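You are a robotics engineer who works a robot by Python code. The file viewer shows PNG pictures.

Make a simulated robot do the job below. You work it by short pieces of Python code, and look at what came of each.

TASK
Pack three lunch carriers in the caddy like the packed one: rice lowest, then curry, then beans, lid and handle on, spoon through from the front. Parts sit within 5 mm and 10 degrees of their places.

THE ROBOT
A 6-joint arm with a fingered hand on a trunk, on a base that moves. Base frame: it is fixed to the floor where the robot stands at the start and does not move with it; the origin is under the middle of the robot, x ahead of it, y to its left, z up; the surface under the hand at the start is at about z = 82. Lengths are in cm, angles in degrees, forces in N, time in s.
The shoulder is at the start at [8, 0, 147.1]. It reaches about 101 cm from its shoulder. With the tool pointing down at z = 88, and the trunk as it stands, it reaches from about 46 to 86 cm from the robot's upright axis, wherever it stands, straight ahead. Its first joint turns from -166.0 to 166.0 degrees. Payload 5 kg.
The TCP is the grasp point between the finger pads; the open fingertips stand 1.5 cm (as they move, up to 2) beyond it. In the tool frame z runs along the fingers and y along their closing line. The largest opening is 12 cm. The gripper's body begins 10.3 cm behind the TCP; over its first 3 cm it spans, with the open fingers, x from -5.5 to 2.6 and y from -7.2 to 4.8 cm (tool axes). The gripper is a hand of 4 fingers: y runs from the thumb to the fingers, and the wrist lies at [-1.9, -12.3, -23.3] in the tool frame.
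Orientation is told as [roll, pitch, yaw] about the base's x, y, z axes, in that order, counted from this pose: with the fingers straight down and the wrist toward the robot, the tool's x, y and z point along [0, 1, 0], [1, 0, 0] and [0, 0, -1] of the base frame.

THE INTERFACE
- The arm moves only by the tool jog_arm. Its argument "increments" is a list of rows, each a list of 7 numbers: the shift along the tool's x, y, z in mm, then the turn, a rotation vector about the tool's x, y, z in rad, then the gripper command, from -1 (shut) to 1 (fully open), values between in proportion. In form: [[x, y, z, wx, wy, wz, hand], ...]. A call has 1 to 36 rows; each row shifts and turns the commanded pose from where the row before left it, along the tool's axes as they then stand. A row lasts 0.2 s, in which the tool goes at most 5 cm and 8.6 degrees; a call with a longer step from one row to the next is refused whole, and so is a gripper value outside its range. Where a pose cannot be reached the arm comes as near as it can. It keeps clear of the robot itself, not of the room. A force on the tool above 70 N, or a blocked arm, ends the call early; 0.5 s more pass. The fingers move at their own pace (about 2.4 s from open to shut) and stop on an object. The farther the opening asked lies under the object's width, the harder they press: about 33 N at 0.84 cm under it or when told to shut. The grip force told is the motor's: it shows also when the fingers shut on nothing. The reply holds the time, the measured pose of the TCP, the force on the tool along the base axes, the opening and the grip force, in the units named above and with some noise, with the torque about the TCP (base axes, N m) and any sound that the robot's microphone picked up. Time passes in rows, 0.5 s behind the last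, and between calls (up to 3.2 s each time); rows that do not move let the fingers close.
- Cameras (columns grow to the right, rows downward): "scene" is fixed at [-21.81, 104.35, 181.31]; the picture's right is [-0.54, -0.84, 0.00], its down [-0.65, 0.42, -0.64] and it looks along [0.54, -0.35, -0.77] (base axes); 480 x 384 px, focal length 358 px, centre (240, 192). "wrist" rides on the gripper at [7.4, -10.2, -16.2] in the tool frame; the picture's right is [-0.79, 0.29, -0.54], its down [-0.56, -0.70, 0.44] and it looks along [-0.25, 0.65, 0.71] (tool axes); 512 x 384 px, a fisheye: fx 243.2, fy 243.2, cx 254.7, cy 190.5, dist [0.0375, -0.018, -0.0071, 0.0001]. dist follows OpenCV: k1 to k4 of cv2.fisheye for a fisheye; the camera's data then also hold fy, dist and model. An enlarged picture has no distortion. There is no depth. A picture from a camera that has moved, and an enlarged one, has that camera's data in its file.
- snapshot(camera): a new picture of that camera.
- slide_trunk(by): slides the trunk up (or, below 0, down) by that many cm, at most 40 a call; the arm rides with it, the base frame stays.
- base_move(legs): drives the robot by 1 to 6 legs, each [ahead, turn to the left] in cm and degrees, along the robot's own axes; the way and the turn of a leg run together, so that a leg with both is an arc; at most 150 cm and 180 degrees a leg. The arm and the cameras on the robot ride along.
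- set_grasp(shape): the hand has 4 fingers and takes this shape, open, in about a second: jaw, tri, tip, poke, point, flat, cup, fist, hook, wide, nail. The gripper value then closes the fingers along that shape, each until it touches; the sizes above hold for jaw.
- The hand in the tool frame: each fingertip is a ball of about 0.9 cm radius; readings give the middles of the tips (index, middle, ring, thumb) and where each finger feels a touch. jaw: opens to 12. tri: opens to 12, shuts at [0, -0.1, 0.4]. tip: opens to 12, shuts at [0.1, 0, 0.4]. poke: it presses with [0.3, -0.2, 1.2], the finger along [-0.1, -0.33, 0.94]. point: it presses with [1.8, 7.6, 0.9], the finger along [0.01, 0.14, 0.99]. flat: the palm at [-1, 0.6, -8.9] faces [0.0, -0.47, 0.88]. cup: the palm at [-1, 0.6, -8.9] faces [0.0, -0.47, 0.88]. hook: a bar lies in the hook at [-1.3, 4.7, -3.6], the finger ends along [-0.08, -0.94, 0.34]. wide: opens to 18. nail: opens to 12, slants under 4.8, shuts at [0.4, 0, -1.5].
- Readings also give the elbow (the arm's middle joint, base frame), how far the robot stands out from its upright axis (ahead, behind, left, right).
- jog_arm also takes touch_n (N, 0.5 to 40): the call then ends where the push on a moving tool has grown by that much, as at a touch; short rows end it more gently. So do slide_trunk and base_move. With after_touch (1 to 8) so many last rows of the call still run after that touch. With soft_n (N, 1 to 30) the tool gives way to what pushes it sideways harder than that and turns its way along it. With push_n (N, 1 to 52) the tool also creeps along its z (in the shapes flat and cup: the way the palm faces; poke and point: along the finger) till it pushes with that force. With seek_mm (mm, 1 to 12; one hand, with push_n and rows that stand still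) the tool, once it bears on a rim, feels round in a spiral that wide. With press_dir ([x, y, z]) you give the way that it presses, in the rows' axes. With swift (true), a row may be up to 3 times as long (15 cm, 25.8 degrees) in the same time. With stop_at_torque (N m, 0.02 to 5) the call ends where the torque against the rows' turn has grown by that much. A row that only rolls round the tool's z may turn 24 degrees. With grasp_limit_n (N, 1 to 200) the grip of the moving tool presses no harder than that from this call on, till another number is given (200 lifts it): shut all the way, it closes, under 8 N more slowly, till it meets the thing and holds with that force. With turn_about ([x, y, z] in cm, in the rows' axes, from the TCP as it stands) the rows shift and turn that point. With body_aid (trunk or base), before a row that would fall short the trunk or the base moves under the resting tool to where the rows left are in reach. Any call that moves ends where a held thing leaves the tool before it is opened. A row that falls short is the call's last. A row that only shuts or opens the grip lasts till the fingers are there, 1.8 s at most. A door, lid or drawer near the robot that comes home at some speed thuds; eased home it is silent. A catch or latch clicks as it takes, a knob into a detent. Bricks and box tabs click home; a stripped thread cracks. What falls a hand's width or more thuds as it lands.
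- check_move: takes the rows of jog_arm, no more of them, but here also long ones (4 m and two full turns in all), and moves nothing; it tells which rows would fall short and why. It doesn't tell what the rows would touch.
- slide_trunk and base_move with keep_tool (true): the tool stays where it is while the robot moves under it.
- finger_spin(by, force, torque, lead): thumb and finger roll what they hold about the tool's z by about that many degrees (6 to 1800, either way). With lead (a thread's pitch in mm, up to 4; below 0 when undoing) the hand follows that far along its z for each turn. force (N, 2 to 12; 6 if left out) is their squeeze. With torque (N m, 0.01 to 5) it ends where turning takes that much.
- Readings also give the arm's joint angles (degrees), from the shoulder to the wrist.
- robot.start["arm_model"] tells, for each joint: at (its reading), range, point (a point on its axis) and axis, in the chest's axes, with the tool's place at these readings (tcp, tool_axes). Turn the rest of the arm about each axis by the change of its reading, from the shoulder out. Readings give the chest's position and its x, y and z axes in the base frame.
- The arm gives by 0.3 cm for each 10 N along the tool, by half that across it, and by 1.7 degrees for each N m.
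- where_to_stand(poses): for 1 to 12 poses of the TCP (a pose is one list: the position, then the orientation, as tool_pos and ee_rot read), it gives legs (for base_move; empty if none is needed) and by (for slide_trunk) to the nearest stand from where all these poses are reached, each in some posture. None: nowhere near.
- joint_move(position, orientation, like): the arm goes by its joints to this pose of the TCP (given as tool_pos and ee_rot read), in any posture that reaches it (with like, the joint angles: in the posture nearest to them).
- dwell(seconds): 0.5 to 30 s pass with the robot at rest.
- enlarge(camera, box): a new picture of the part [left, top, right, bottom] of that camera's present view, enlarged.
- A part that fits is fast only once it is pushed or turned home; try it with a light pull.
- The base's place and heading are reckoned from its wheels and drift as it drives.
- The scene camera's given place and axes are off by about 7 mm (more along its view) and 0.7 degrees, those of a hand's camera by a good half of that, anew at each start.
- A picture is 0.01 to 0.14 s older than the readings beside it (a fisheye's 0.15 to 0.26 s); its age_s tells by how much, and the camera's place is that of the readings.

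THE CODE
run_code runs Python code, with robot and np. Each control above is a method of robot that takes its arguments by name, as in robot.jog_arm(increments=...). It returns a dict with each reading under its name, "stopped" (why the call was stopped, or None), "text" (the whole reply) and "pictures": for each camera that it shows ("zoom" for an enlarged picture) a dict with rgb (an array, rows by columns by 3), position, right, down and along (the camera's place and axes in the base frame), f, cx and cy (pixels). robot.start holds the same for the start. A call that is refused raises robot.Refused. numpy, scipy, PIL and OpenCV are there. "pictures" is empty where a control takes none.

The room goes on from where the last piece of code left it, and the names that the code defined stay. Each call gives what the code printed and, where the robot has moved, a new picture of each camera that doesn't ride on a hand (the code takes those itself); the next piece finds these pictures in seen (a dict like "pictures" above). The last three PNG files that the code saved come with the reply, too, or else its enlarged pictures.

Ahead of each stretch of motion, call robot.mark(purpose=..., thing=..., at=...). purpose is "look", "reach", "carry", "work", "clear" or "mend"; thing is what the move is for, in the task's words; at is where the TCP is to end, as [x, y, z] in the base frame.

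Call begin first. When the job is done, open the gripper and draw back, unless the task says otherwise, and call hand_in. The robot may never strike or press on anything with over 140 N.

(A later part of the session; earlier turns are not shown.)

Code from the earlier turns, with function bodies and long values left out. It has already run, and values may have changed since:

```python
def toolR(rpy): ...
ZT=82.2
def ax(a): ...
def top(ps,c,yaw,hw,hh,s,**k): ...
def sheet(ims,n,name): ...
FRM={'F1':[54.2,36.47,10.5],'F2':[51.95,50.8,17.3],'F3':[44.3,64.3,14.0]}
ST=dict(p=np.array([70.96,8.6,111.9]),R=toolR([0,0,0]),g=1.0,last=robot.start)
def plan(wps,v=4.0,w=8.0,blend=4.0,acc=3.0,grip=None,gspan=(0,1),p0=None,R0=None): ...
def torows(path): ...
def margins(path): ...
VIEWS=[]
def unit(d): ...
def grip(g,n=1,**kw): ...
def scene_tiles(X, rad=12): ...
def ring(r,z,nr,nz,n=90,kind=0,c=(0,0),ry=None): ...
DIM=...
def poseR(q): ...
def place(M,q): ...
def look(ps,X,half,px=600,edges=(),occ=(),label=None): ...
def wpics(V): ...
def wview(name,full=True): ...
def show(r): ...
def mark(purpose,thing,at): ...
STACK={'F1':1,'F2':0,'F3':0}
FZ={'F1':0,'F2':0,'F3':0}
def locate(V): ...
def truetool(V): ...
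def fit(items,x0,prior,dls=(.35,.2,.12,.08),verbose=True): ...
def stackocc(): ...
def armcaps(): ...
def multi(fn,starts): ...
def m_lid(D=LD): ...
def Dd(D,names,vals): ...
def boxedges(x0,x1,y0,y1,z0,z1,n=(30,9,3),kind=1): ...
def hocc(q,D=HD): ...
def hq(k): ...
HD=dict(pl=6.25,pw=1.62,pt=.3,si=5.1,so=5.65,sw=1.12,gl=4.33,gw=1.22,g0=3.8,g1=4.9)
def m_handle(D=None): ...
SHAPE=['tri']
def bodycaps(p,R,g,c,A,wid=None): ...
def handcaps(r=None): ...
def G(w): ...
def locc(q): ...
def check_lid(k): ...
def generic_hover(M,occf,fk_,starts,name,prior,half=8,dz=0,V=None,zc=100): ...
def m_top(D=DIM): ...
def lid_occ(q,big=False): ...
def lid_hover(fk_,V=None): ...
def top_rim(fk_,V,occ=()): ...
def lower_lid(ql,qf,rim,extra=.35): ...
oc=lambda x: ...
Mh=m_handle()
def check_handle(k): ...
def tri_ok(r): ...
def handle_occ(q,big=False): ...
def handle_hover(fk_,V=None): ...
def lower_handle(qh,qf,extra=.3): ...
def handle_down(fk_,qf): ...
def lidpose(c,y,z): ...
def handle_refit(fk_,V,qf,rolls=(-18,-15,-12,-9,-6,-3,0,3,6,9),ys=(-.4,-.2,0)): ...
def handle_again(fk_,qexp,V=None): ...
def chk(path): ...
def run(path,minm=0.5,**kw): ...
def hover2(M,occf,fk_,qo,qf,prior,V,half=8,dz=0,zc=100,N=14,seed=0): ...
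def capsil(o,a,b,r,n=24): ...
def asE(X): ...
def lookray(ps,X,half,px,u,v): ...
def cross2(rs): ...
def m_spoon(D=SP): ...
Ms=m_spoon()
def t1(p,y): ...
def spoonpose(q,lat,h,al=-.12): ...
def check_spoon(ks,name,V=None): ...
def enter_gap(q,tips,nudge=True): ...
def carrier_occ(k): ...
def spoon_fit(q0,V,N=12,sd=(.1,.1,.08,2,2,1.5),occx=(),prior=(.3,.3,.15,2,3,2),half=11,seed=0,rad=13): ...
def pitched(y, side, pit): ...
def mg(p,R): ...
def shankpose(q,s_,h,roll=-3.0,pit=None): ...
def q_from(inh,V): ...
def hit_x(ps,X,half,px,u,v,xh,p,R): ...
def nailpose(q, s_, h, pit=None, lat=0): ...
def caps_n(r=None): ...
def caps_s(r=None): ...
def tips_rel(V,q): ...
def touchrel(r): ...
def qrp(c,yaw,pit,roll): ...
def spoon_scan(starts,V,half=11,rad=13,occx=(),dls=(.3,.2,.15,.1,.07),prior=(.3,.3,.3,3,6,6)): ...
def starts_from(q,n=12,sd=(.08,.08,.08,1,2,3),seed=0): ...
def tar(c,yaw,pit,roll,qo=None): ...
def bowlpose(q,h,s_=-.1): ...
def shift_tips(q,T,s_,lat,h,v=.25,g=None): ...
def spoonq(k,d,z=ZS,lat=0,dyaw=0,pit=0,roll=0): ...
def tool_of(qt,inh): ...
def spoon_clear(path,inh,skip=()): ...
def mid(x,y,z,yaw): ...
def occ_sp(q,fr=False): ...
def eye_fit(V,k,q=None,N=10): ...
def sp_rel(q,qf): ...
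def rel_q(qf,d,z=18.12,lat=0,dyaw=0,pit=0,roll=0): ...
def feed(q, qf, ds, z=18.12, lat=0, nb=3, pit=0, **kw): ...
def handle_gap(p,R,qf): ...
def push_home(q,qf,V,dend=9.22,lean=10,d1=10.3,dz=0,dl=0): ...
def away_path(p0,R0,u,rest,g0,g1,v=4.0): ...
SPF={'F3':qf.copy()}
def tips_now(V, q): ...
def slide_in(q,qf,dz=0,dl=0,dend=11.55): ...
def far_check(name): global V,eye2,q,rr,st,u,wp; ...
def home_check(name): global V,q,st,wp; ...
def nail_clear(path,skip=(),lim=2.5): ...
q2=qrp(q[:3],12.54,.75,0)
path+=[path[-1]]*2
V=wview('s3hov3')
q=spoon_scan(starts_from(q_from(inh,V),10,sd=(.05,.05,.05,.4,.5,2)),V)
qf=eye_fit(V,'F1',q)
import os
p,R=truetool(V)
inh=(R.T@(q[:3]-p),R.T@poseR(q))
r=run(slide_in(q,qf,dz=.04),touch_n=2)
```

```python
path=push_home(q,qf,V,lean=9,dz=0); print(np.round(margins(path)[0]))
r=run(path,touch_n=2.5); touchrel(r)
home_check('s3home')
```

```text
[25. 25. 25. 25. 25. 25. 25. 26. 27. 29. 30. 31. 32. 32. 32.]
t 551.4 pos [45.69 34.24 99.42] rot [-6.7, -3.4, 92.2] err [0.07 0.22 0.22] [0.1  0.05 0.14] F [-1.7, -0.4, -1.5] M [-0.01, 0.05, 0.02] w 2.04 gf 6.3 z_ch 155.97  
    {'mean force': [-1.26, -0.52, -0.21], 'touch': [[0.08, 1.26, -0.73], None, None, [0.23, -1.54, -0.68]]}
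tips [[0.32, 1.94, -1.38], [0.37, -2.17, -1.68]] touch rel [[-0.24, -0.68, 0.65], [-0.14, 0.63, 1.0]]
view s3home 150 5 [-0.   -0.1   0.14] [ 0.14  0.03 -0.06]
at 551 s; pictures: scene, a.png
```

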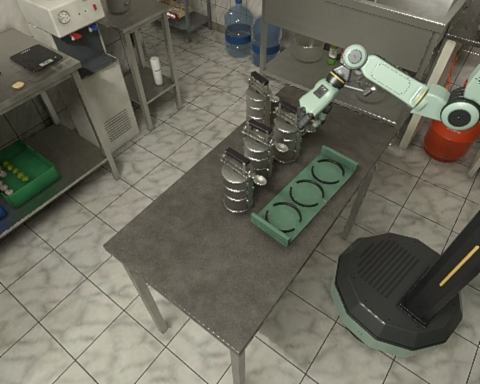

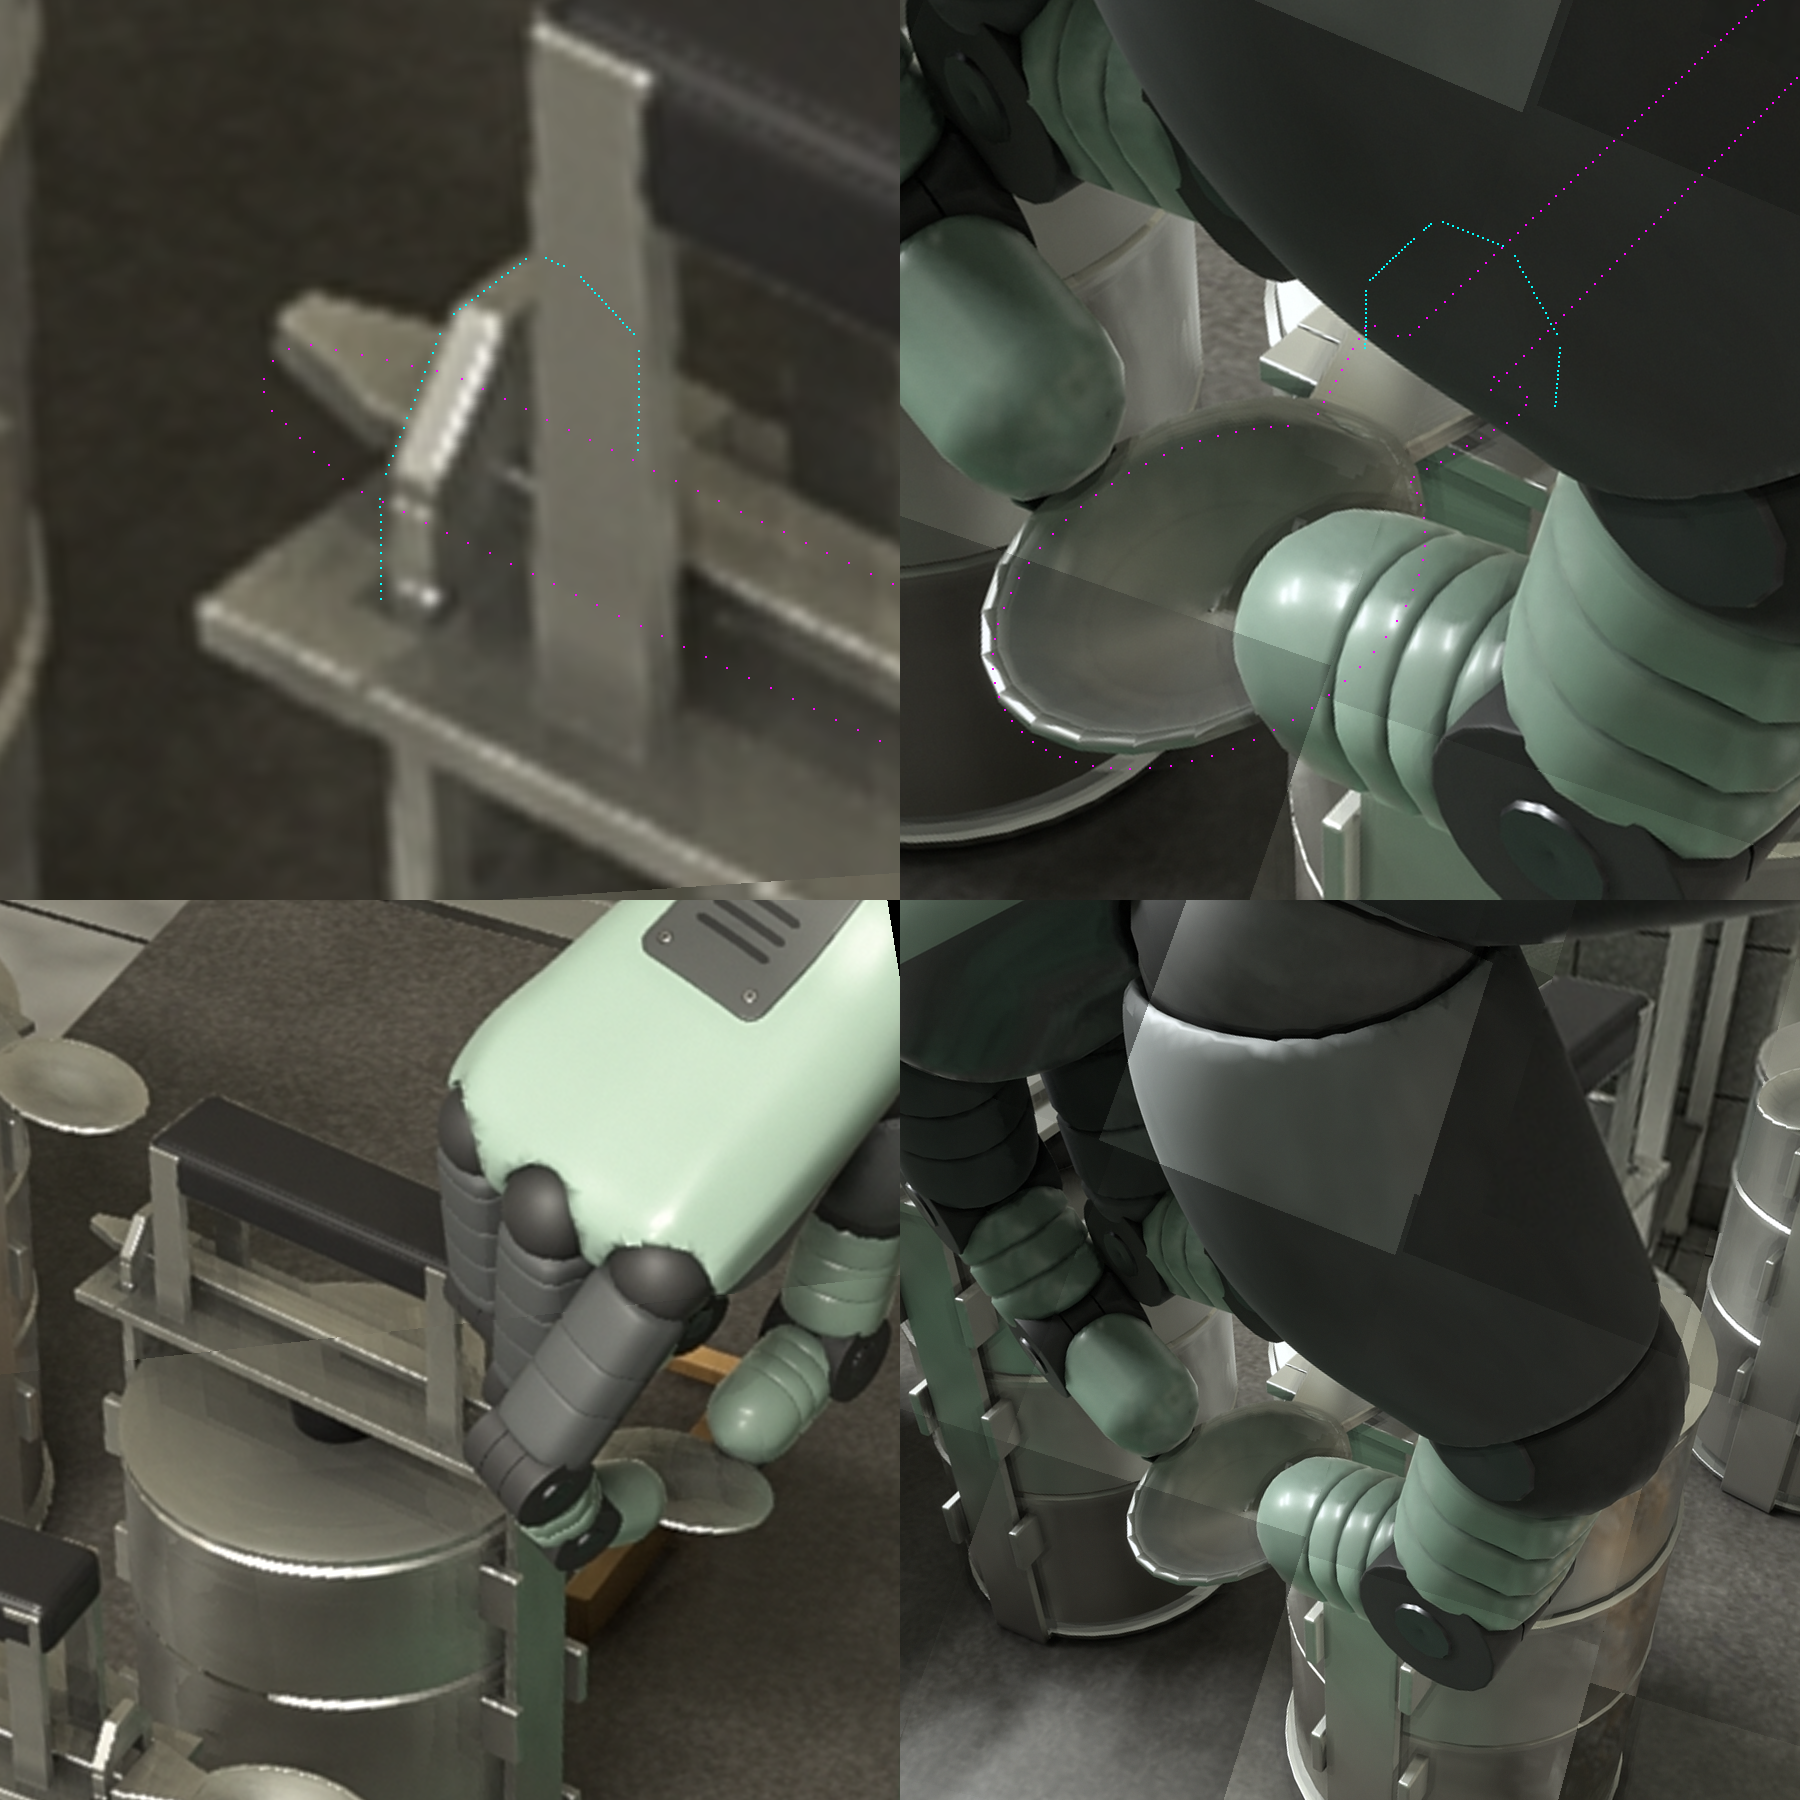

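```python
SPF['F1']=qf.copy(); STACK['F1']=6
stK=scene_tiles(np.array([33.5,42.5,83.]),26)
VV={v['name']:v for v in VIEWS}
c=np.array([33.5,42.5,ZT+1.5])
ims=[top(stK,c,16.3,24,10,40,label='scene'),top(wpics(VV['s2hov2']),c,16.3,24,10,40,label='s2hov2'),top(wpics(VV['s3hov3']),c,16.3,24,10,40,label='s3hov3')]
sheet(ims,1,'a.png')
sheet([look(stK,[29.6,55.3,ZT+1],8,1000),look(wpics(VV['s2hov2']),[29.6,55.3,ZT+1],8,1000)],2,'b.png')
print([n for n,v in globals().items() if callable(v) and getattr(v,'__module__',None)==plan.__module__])
```

```text
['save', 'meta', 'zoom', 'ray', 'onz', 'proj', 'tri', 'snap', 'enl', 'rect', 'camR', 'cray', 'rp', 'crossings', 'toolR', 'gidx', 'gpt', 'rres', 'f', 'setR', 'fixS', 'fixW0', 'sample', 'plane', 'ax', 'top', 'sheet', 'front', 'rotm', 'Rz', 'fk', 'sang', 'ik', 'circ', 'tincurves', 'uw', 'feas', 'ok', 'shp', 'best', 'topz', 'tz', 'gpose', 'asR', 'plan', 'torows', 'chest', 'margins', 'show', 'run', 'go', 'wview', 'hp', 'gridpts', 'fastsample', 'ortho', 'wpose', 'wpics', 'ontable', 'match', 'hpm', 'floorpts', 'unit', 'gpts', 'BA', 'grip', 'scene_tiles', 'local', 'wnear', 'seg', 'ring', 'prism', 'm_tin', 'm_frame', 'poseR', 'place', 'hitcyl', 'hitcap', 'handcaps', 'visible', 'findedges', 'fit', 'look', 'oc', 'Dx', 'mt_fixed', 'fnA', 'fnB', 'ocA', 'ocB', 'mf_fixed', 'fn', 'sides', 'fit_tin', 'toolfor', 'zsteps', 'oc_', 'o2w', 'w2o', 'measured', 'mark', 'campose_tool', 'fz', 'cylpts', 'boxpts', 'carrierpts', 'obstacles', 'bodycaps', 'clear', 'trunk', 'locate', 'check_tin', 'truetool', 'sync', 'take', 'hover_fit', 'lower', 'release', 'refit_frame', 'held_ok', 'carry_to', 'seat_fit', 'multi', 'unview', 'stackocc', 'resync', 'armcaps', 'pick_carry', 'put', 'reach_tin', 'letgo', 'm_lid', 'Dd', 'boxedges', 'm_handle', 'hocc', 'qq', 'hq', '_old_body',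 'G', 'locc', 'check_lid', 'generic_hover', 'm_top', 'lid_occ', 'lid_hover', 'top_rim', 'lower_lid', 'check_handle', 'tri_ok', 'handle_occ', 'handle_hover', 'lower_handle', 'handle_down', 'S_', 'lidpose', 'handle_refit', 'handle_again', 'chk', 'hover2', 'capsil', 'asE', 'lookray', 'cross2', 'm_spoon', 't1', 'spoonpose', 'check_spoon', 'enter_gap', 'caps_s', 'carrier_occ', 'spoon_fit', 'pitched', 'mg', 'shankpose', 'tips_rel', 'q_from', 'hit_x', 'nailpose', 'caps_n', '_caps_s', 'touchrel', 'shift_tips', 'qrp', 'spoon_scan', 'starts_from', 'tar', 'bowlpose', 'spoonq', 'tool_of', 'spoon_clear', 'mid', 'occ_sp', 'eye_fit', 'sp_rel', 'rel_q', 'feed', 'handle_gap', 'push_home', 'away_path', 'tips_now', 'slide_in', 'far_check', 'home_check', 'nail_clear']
at 551 s; pictures: b.png
```

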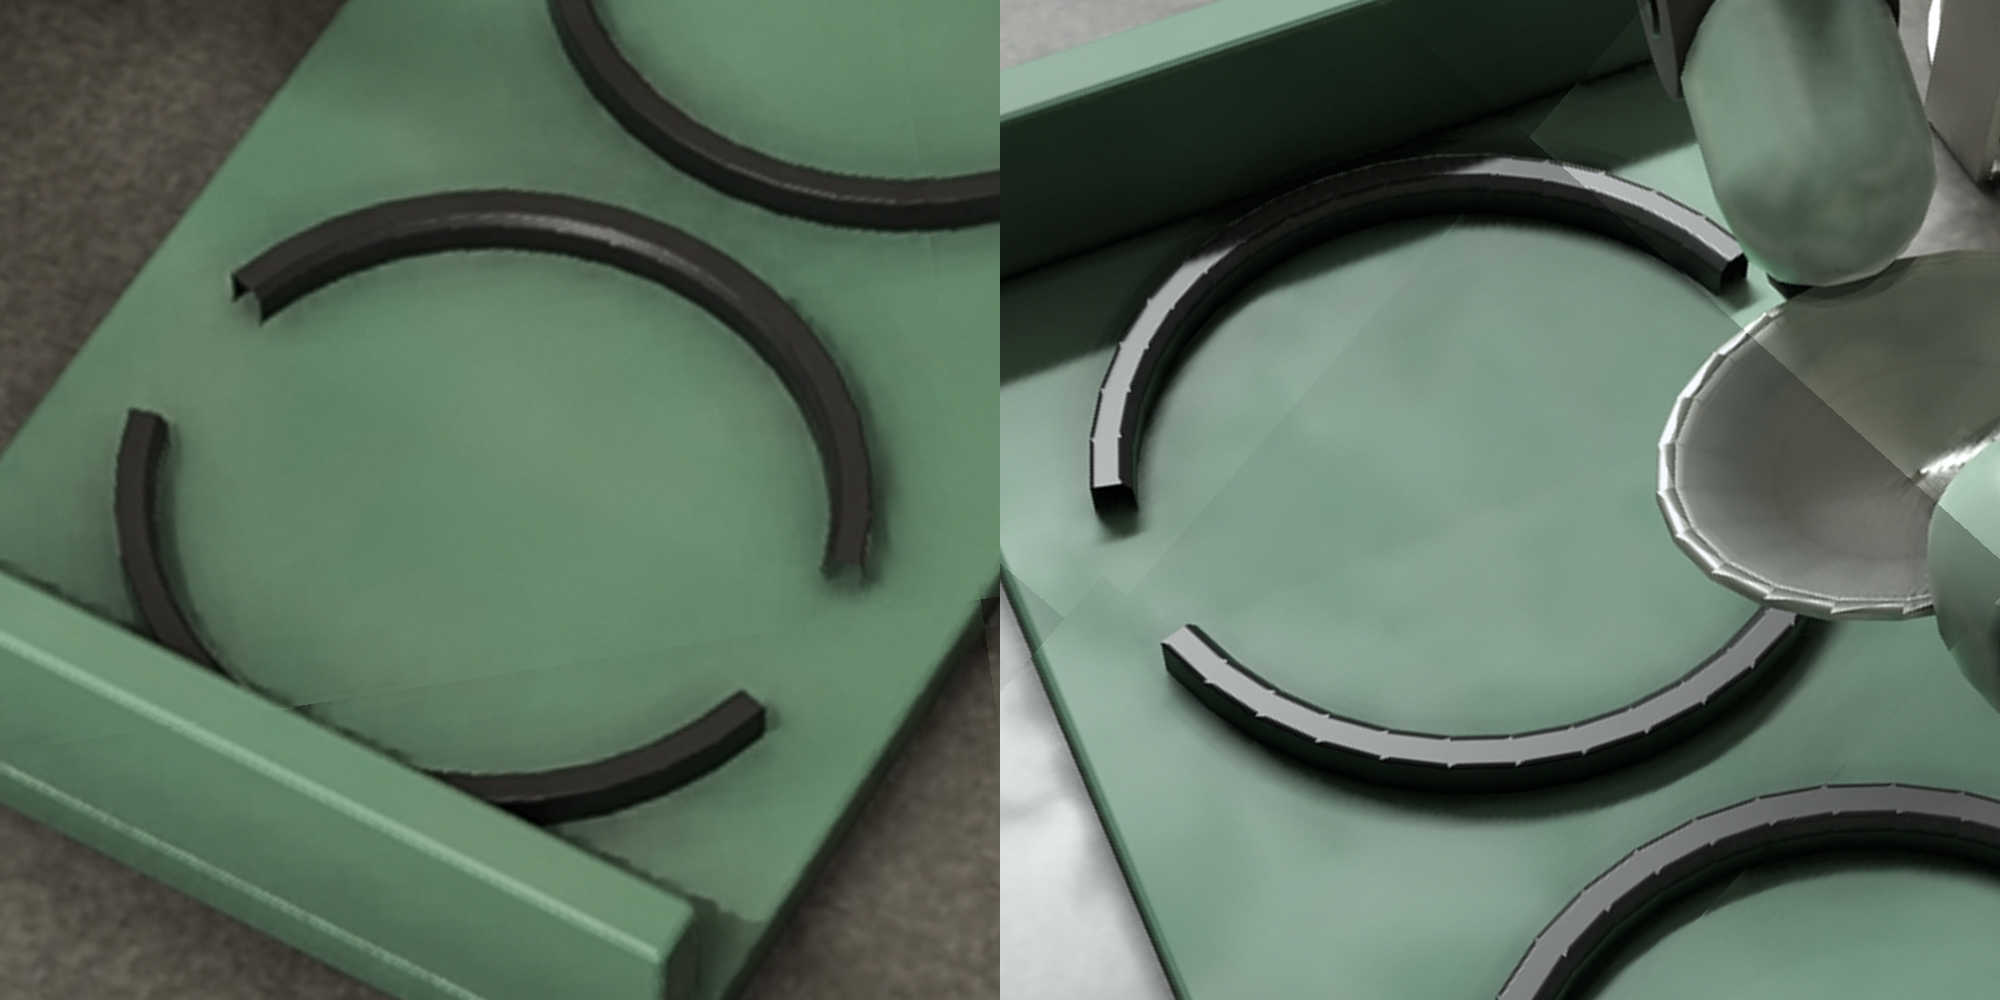

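```python
sheet([i.resize((i.width*3//4,i.height*3//4)) for i in ims],1,'c.png')
```

```text
at 551 s; pictures: c.png
```

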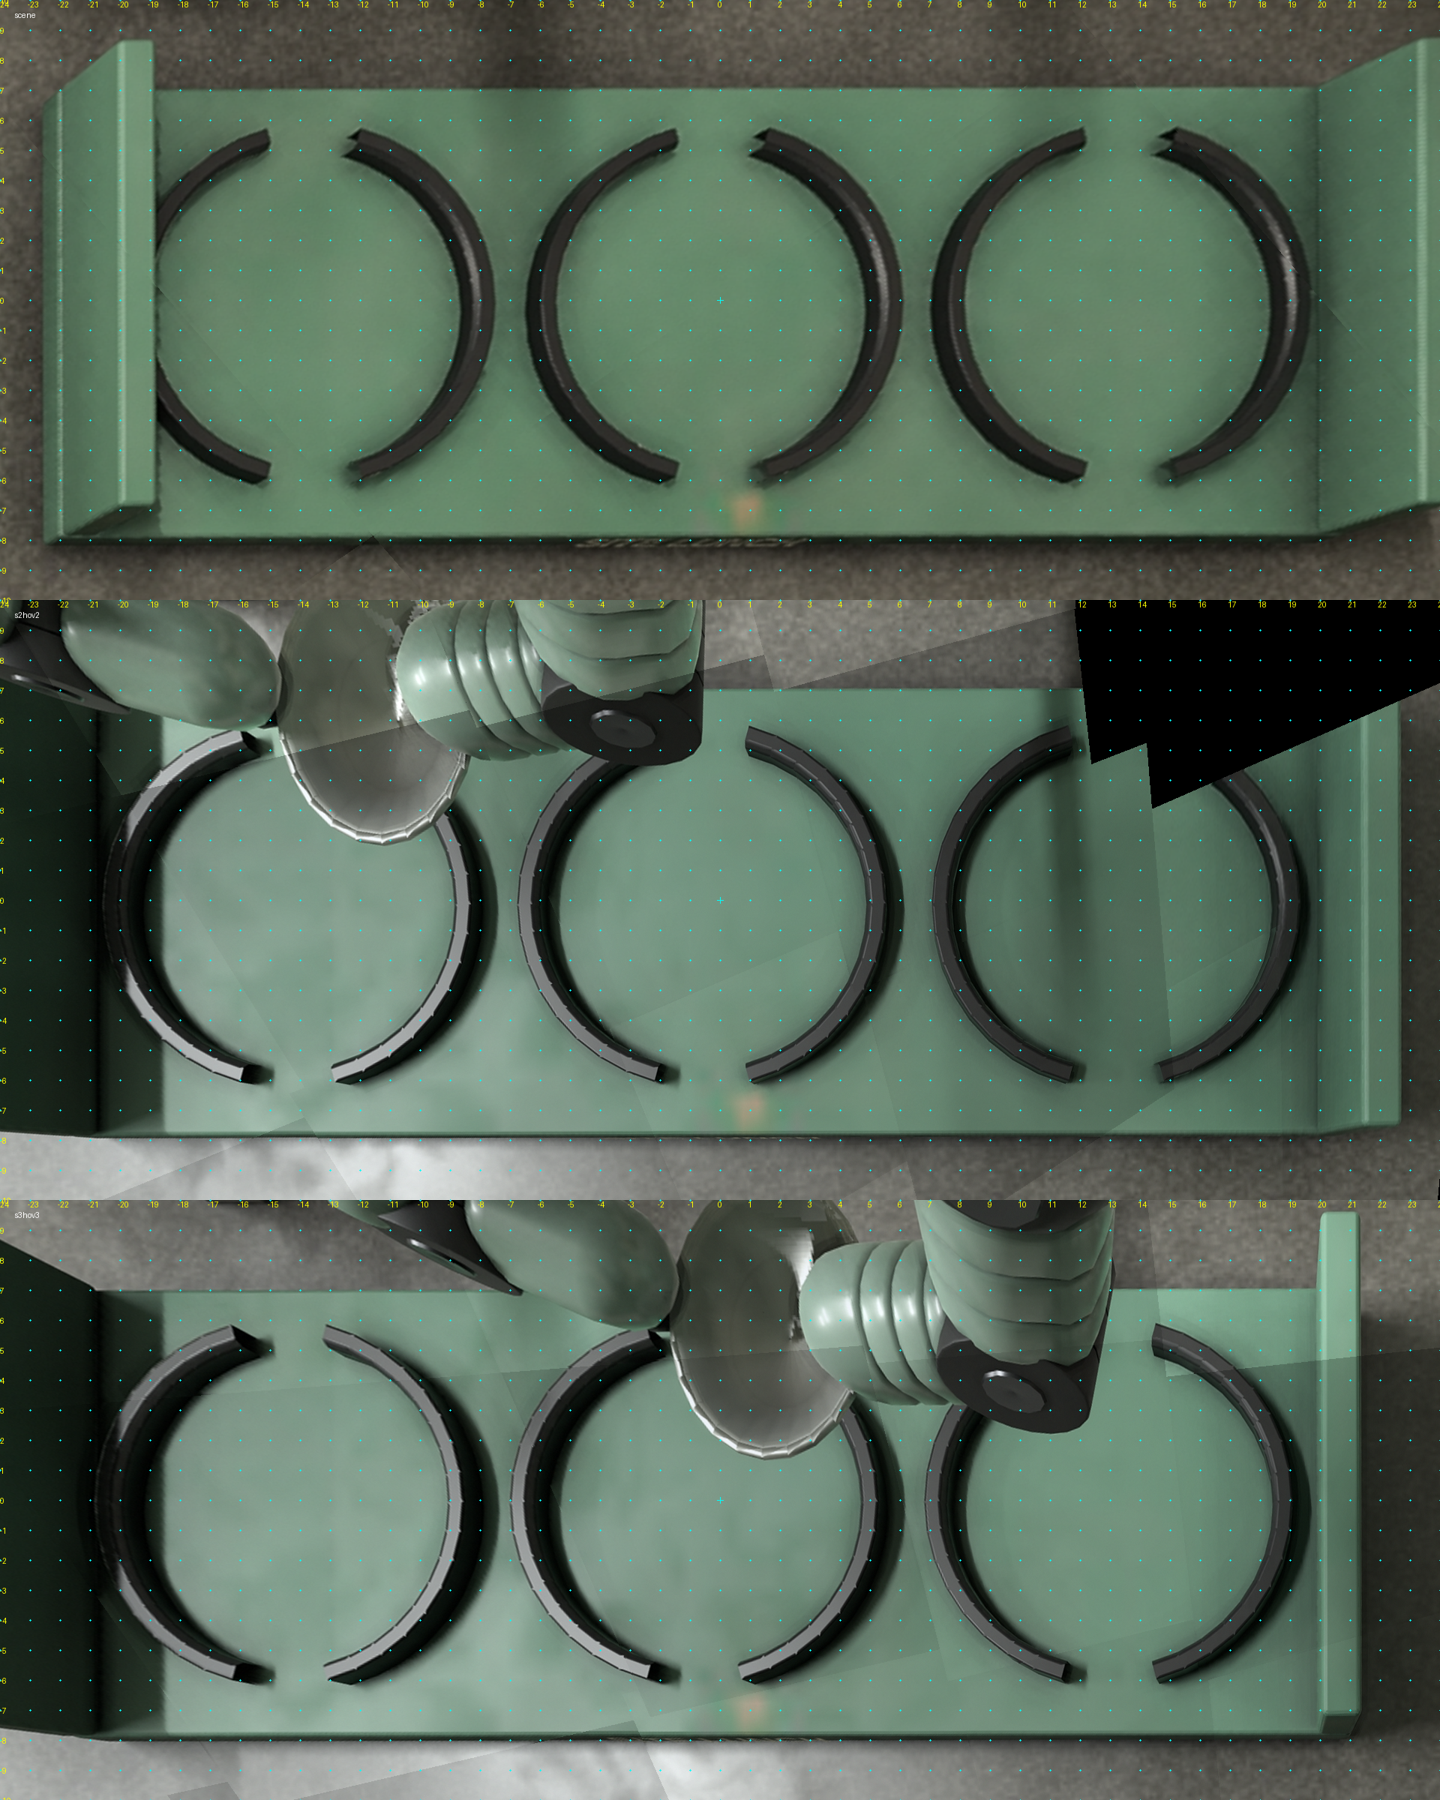

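```python
def m_ring(ri,ro,h,ch,ga,n=72):
    out=[ring(ro,h,1,1,n,kind=1),ring(ro,0,1,-1,n,kind=1),ring(ri,0,-1,-1,n,kind=1)]
    e=ring(ri+ch,h,-1,1,n,kind=1); e[:,6:9]=unit(e[:,6:9]+[0,0,1]); out.append(e)
    e=ring(ri,h-ch,-1,1,n,kind=1); e[:,9:12]=unit(e[:,6:9]+[0,0,1]); out.append(e)
    E=np.vstack(out); a=np.degrees(np.arctan2(np.abs(E[:,1]),np.abs(E[:,0]))); E=E[a>17]
    ends=[]
    for sx in(1,-1):
        for sy in(1,-1):
            d=np.array([sx*np.cos(np.radians(ga)),sy*np.sin(np.radians(ga)),0]); nn=np.array([sx*np.sin(np.radians(ga)),-sy*np.cos(np.radians(ga)),0])
            A=d*(ri+ch)+[0,0,h]; B=d*ro+[0,0,h]; t=np.linspace(.15,.85,5)[:,None]
            ends.append(np.hstack([A+(B-A)*t,np.tile(np.r_[d,nn,0,0,1,0],(5,1))]))
    return np.vstack([E]+ends)
def caddy_model(x):
    M=m_ring(*x[5:10]); u_,r_=ax(x[2]); return np.vstack([place(M,np.r_[np.array([x[0],x[1],ZT+x[4]])+r_*x[3]*s,x[2]]) for s in(1,0,-1)])
def vcaps(V): return caps_n(V['read'])
names=['s1hover','s1in','s2hov','s2hov2','s3hov','s3hov2','s3hov3','s2in','s1in2']
def spocc(V):
    p,R=truetool(V); a=p+R@[.3,-.1,-.9]; return [(a+R@[1,0,0],a+R@[-1,0,0],1.7),(a,a+R@[-16,2.3,-.5],.7)]
u_,r_=ax(16.3); wall=[(np.array([33.5,42.5,ZT+z])-r_*21.2-u_*7,np.array([33.5,42.5,ZT+z])-r_*21.2+u_*7,.8) for z in(2.5,3.5,4.2)]
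its=[(stK,caddy_model,lambda x:wall,1)]+[(wpics(VV[n]),caddy_model,(lambda oc:lambda x:oc)(vcaps(VV[n])+spocc(VV[n])),1) for n in names]
x0=[33.27,42.7,16.3,13.6,1.5,5.35,5.95,.7,.15,13.5]
xk=fit(its,x0,[.3,.3,1,.1,.3,.2,.2,.3,.1,2],dls=(.3,.2,.14,.1,.07))
Ek=caddy_model(xk)
sheet([look(stK,[37.2,29.5,ZT+1.5],7.5,900,[Ek]),look(wpics(VV['s3hov3']),[37.2,29.5,ZT+1.5],7.5,900,[Ek]),look(stK,[29.5,55.7,ZT+1.5],7.5,900,[Ek]),look(wpics(VV['s1hover']),[29.5,55.7,ZT+1.5],7.5,900,[Ek])],2,'c.png')
```

```text
fit [33.14, 42.79, 16.58, 13.57, 1.36, 5.37, 5.98, 0.8, 0.18, 14.31] n=337 med=0.029 in=0.56; n=194 med=0.022 in=0.77; n=234 med=0.020 in=0.82; n=288 med=0.022 in=0.71; n=310 med=0.024 in=0.71; n=283 med=0.019 in=0.75; n=303 med=0.021 in=0.72; n=301 med=0.019 in=0.76; n=353 med=0.023 in=0.69; n=270 med=0.022 in=0.73;
at 551 s; pictures: c.png
```

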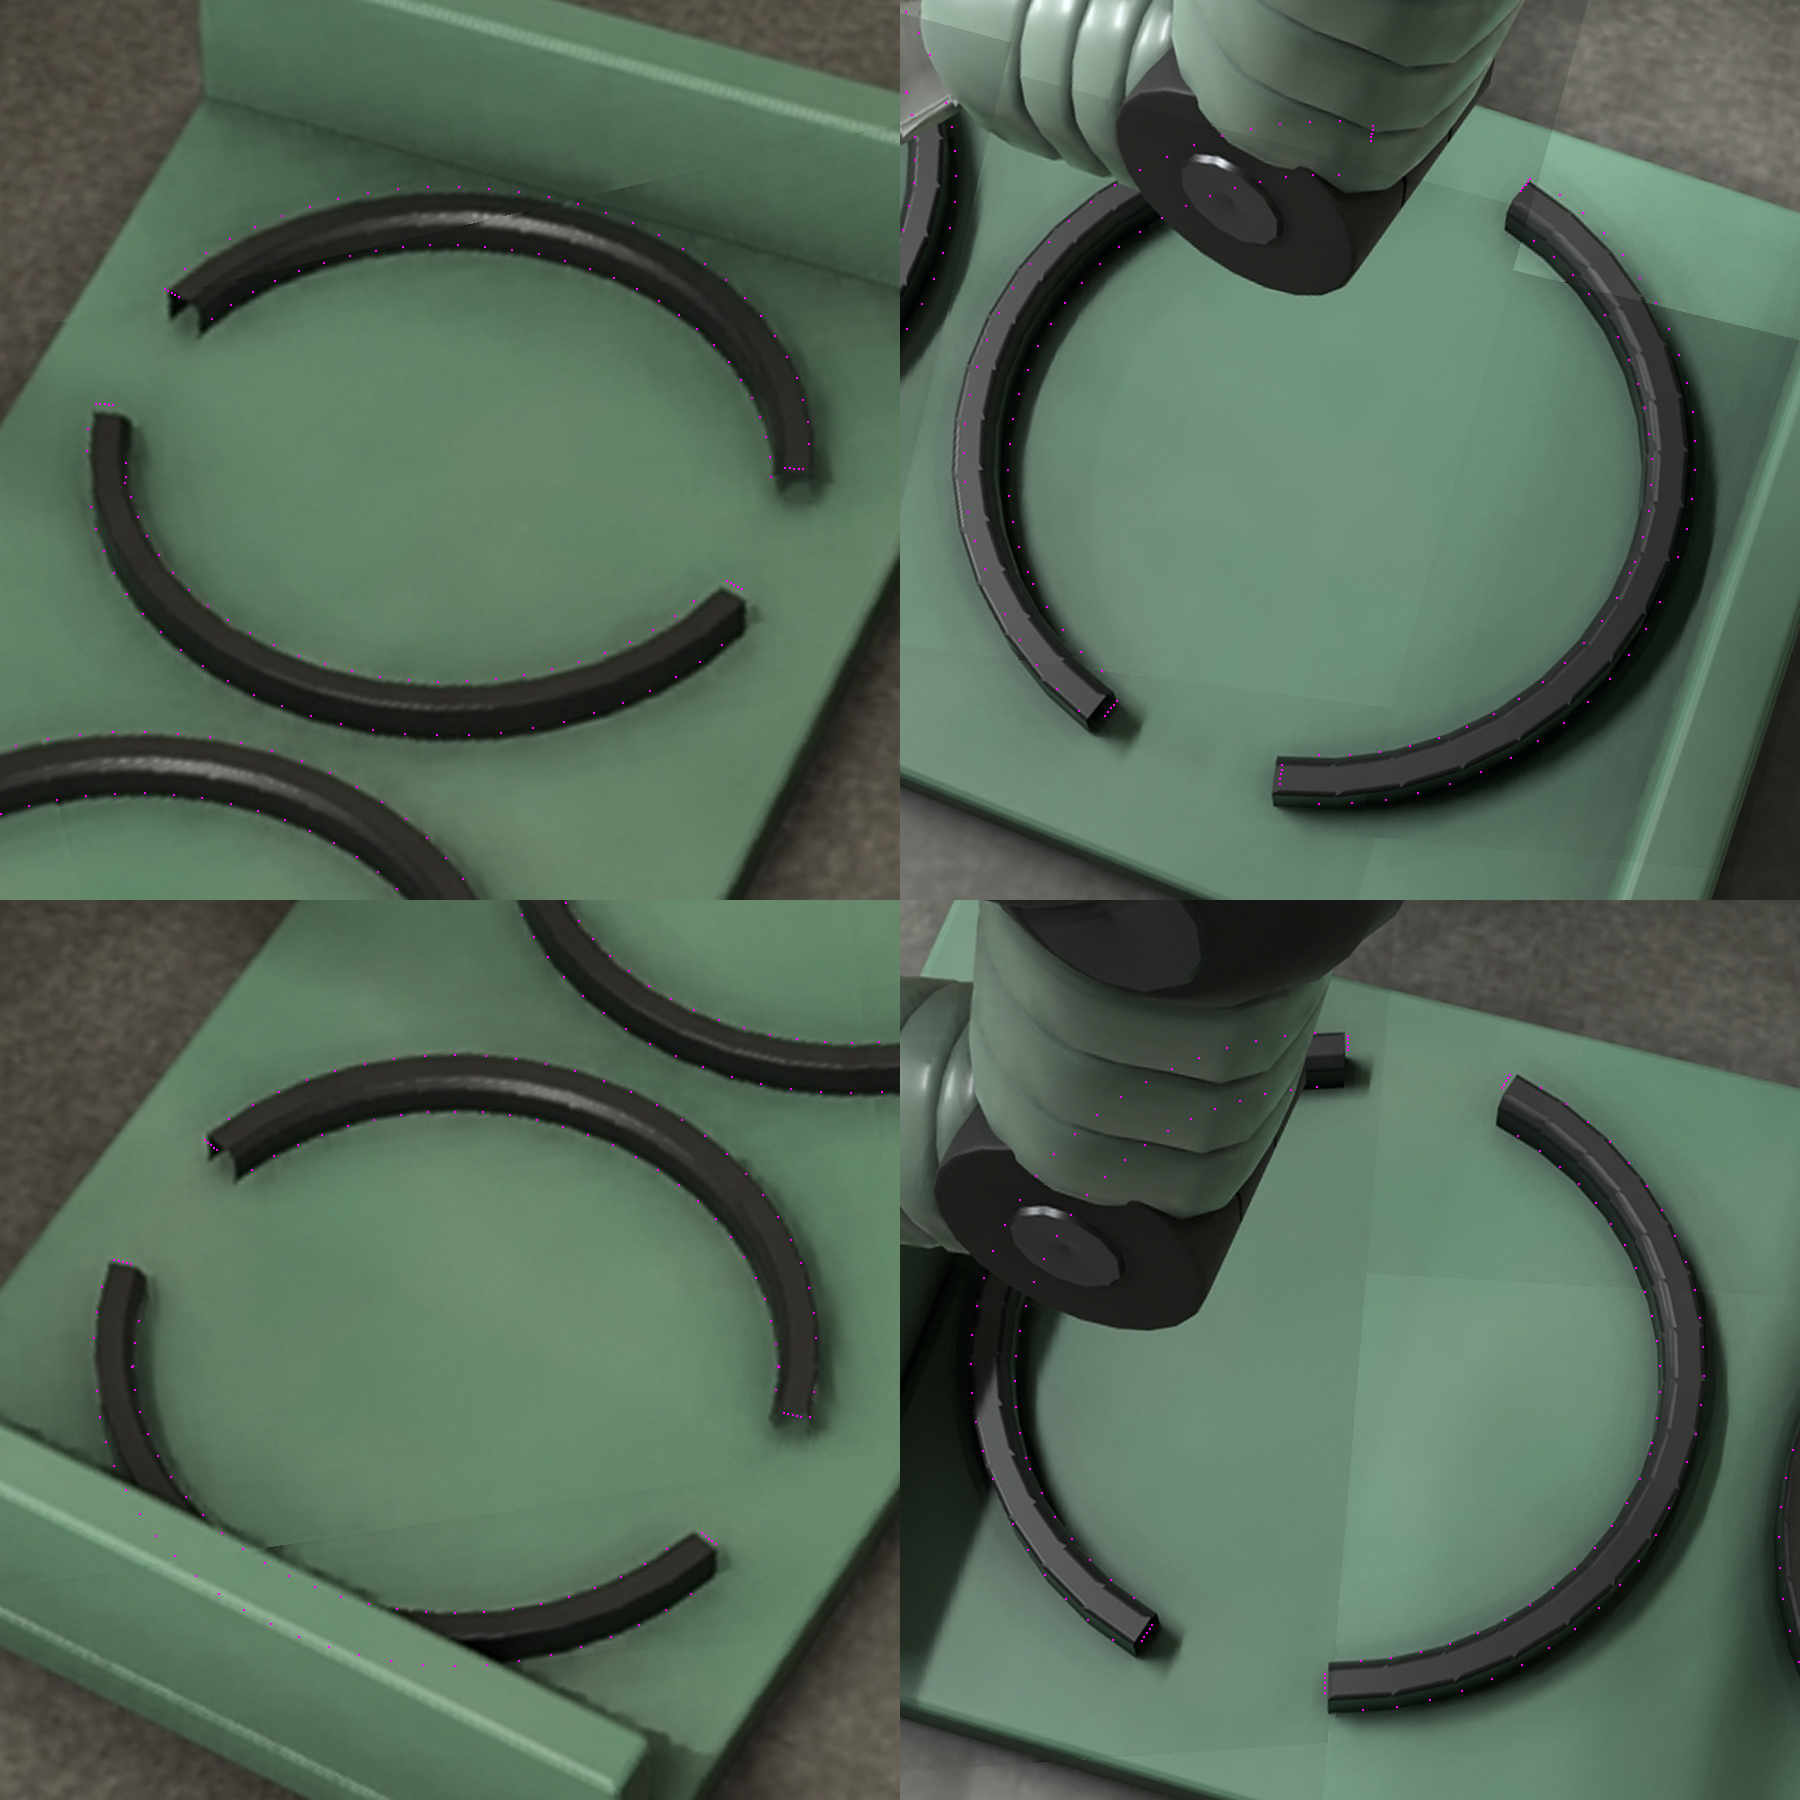

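```python
u_,r_=ax(xk[2]); KZ=xk[4]
KAD={k:list(np.array(xk[:2])+r_[:2]*13.55*s)+[xk[2]] for k,s in(('K1',1),('K2',0),('K3',-1))}; print(KAD)
FRM['F1']=[54.28,36.02,11.8]; FRM['F2']=[52.05,50.52,18.9]; FRM['F3']=[44.38,63.92,15.5]
for f,k in(('F1','K1'),('F2','K2'),('F3','K3')):
    a=np.array(FRM[f]); b=np.array(KAD[k])
    P=[(np.r_[a[:2],ZT+25.5],a[2]),(np.r_[a[:2],ZT+20.8],a[2]),(np.r_[a[:2],ZT+24.6],a[2]),(np.r_[(a[:2]+b[:2])/2,ZT+24.6],b[2]),(np.r_[b[:2],ZT+24.6],b[2]),(np.r_[b[:2],ZT+22.1],b[2]),(np.r_[b[:2],ZT+26],b[2])]
    path=[(p,toolR([0,0,y+90]),0.) for p,y in P]; m,el=margins(path); print(f,np.round(m,1),np.round(el[4]))
    print(robot.check_move(increments=torows(path))['text'][:600])
print(HD, DIM)
print([(v['name'],v['read']['gripper_width'],v['read']['fingertips']) for v in VIEWS if v['read'].get('shape')=='tri'][-14:])
```

```text
{'K1': [np.float64(37.011183356245255), np.float64(29.80329010427452), np.float64(16.58170562096638)], 'K2': [np.float64(33.14425233513581), np.float64(42.789796350297024), np.float64(16.58170562096638)], 'K3': [np.float64(29.277321314026366), np.float64(55.776302596319525), np.float64(16.58170562096638)]}
F1 [13.6 19.3 14.6  7.9  5.8  9.2  3.9] [ 15.   5. 115.]
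every row is in reach
fingertips at the last pose, as now bent (base frame): [[36.3, 32.1, 109.7], [38.3, 30.5, 115.2], [40.5, 30.9, 116.1], [37.6, 28.2, 109.9]]
F2 [23.3 29.2 24.4 18.8 16.5 20.  14.5] [ 17.   9. 116.]
every row is in reach
fingertips at the last pose, as now bent (base frame): [[32.3, 45.1, 109.7], [34.3, 43.4, 115.2], [36.5, 43.9, 116.1], [33.6, 41.2, 109.9]]
F3 [36.4 31.5 37.6 30.  26.3 29.7 24.4] [ 18.  17. 119.]
every row is in reach
fingertips at the last pose, as now bent (base frame): [[28.3, 58.0, 109.6], [30.4, 56.4, 115.1], [32.5, 56.8, 116.0], [29.6, 54.1, 109.8]]
{'pl': np.float64(6.266334391640194), 'pw': np.float64(1.628649875477862), 'pt': np.float64(0.3042744972075325), 'si': np.float64(5.111807937242058), 'so': np.float64(5.636808519247937), 'sw': np.float64(1.1042025491741716), 'gl': np.float64(4.355957923182855), 'gw': np.float64(1.2121453600490038), 'g0': np.float64(4.073320710872628), 'g1': np.float64(4.9073555490349445)} {'ro': np.float64(5.066620770548917), 'ri': np.float64(4.764900609449962), 'lt': np.float64(0.7387550794544612), 'lh': np.float64(1.5359885019009956), 'lr': np.float64(5.78909588242166), 'ly': np.float64(1.2823189035144813), 'lw': np.float64(0.1578320136515436), 'ui': np.float64(5.230965581170769), 'uo': np.float64(5.519966977775963), 'uw': np.float64(0.9753688875413226), 'uh': np.float64(19.267470695012236), 'uc': np.float64(18.456612374143592), 'ut': np.float64(0.3997161773380316), 'br': np.float64(5.163521496834138), 'bz': np.float64(0.32738080218206306), 'rb': np.float64(4.994906028462695), 'zb': np.float64(0.48168303586063266)}
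[('H1pre', 4.3, [[1.19, 3.12, 0.51], [-1.18, 3.16, 0.51], [-3.3, -0.92, -6.69], [0.05, -3.3, 0.31]]), ('HF1hover', 1.94, [[1.26, 1.7, 0.43], [-1.15, 1.65, 0.46], [-3.33, -0.51, -7.65], [0.01, -2.14, 0.28]]), ('HF1again', 1.94, [[1.26, 1.7, 0.43], [-1.15, 1.65, 0.46], [-3.33, -0.51, -7.65], [0.01, -2.14, 0.28]]), ('HF1down', 1.88, [[1.26, 1.7, 0.43], [-1.15, 1.65, 0.46], [-3.33, -0.51, -7.65], [0.1, -2.2, 0.4]]), ('HF1open', 4.55, [[1.13, 3.18, 0.55], [-1.12, 3.33, 0.54], [-3.31, -0.82, -6.46], [0.02, -3.43, 0.41]]), ('S1pre', 2.98, [[1.07, 2.44, 0.52], [-1.17, 2.47, 0.48], [-3.28, -0.81, -6.58], [0.08, -2.54, 0.37]]), ('S1in', 2.98, [[1.07, 2.44, 0.52], [-1.17, 2.47, 0.48], [-3.28, -0.81, -6.58], [0.08, -2.54, 0.37]]), ('S1closed', 2.27, [[1.22, 1.74, 0.54], [-1.08, 2.1, 0.54], [-3.29, -0.77, -7.14], [0.0, -2.26, 0.26]]), ('S1up', 0.67, [[1.1, 0.68, 0.29], [-1.1, 0.83, 0.16], [-3.31, -0.49, -7.84], [0.08, -0.57, 0.16]]), ('S1back', 0.0, [[1.11, 0.47, 0.47], [-1.03, 0.54, 0.44], [-3.29, -0.8, -7.07], [0.0, -0.6, 0.26]]), ('S1shank', 2.12, [[1.17, 1.85, 0.35], [-1.06, 1.95, 0.48], [-3.28, -0.85, -6.55], [0.07, -1.91, 0.28]]), ('S1shank2', 2.12, [[1.17, 1.85, 0.35], [-1.06, 1.95, 0.48], [-3.28, -0.85, -6.55], [0.07, -1.91, 0.28]]), ('S1shank3', 0.94, [[1.08, 1.59, 0.44], [-1.11, 1.14, 0.38], [-3.3, -0.67, -7.51], [-0.02, -1.08, 0.26]]), ('S1lift', 0.0, [[1.08, 1.24, 0.55], [-1.13, 0.7, 0.48], [-3.33, -0.81, -6.49], [0.05, -0.83, 0.32]])]
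at 551 s; pictures: scene
```

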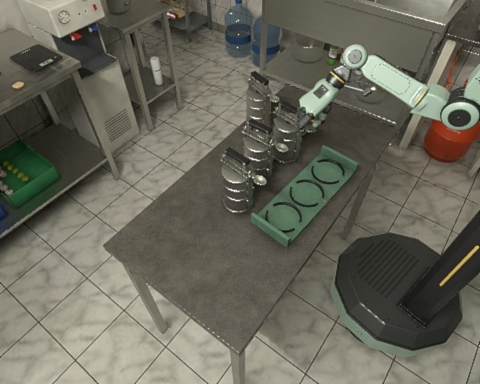

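```python
u,rr=ax(11.8); p0=ST['p'].copy()
def barpose(k,z,off=(.1,.2,.05)):
    fr=FRM[k]; u,rr=ax(fr[2]); return np.r_[fr[:2],ZT+FZ[k]+z]-rr*.23-np.array(off),toolR([0,0,fr[2]+90])
ph,Rh=barpose('F1',25.5)
ST_g=ST['g']; ST['g']=G(3.8)
path=plan([(p0-u*1.3+[0,0,3],ST['R'],2),(p0+u*1+[0,0,8],Rh,4),(ph,Rh)],v=3,acc=3); ST['g']=ST_g
print(np.round(margins(path)[0])); nail_clear(path[1:]); print([handle_gap(p,R,qf)['bar'][0] for p,R,g in path])
assert min(handle_gap(p,R,qf)['bar'][0] for p,R,g in path)>.3
mark('clear','spoon',p0-u*1.3+[0,0,3])
r=grip(G(3.8),1); touchrel(r); assert r['gripper_width']>3.3
mark('reach','lunch carrier',barpose('F1',20.9)[0])
r=run(path)
r=robot.set_grasp(shape='tri'); SHAPE[0]='tri'; ST['g']=1.; show(r); print(r['fingertips'])
V=wview('c1pre'); locate(V)
def fit_handle(k,V,q0=None,half=9):
    fr=FRM[k]; q0=np.array([fr[0],fr[1],ZT+FZ[k]+17.22,fr[2]]) if q0 is None else q0; st=scene_tiles(q0[:3],12); wp=wpics(V); caps=handcaps(); ac=armcaps(); rng=np.random.default_rng(0)
    fn=lambda x:place(Mh,x); its=[(wp,fn,lambda x:caps+hocc(x),1),(st,fn,lambda x:caps+ac+hocc(x),.7)]
    x=multi(lambda x:fit(its,x,[.3,.3,.1,2],dls=(.2,.14,.1,.07),verbose=False),[q0]+[q0+rng.normal(size=4)*[.1,.1,.03,.7] for _ in range(8)])
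    qs=rel_q(np.r_[x[:2],x[2]-17.22,x[3]],9.22,18.0)
    sheet([look(ps,x[:3]+[0,0,2]-ax(x[3])[0]*2,half,1000,[fn(x),place(Ms,qs)],caps+hocc(x)) for ps in(wp,st)],2,'d.png')
    p,R=truetool(V); print('bar in hand',R.T@(x[:3]+[0,0,4.49]-p),'yaw off',np.degrees(np.arctan2(*(-R[1::-1,0])))-x[3],'true-cmd',p-ST['p']); return x
qh=fit_handle('F1',V)
```

```text
[32. 30. 25. 17. 11. 12. 13. 13. 14.]
nail clearance {'F1': (1.2, 0, 7)}
[0.49, 1.58, 3.31, 4.31, 4.08, 3.67, 3.76, 3.81, 3.82]
t 552.9 pos [45.73 34.24 99.41] rot [-6.7, -3.4, 92.2] err [0.11 0.22 0.21] [0.1  0.05 0.14] F [-0.1, -0.3, -0.9] M [0.01, 0.01, -0.02] w 3.83 gf 0.0 z_ch 155.97  
    {'mean force': [-0.71, -0.35, -0.01]}
tips [[0.33, 2.85, -1.48], [0.29, -2.91, -1.61]] touch rel []
t 555.0 pos [ 54.33  36.33 107.72] rot [0.1, 0.0, 102.3] err [0.2  0.28 0.24] [-0.02  0.1  -0.03] F [-0.3, 0.4, -1.6] M [0.0, -0.01, -0.03] w 3.85 gf 0.1 z_ch 155.97  
t 555.9 pos [ 54.32  36.36 107.69] rot [0.0, 0.0, 102.3] err [0.19 0.31 0.21] [ 0.    0.   -0.03] F [0.3, -0.5, -0.4] M [0.01, 0.0, 0.02] w 10.9 gf 0.0 z_ch 155.97  
[[1.12, 6.76, 0.36], [-1.15, 6.42, 0.49], [-3.28, -0.78, -6.53], [0.21, -6.82, 0.31]]
view c1pre 133 4 [-0.01  0.06  0.11] [-0.01  0.06 -0.04]
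   199.0 [54.38, 36.05, 99.23, 11.65] [[98.0, 0.01, 0.92], [120.0, 0.01, 0.91]]
   199.0 [54.37, 36.05, 99.23, 11.64] [[99.0, 0.01, 0.91], [122.0, 0.01, 0.89]]
   198.0 [54.37, 36.05, 99.23, 11.66] [[99.0, 0.01, 0.91], [121.0, 0.01, 0.89]]
bar in hand [-0.05 -0.46  3.82] yaw off 0.13683815959238643 true-cmd [0.1  0.46 0.06]
at 559 s; pictures: scene, d.png
```

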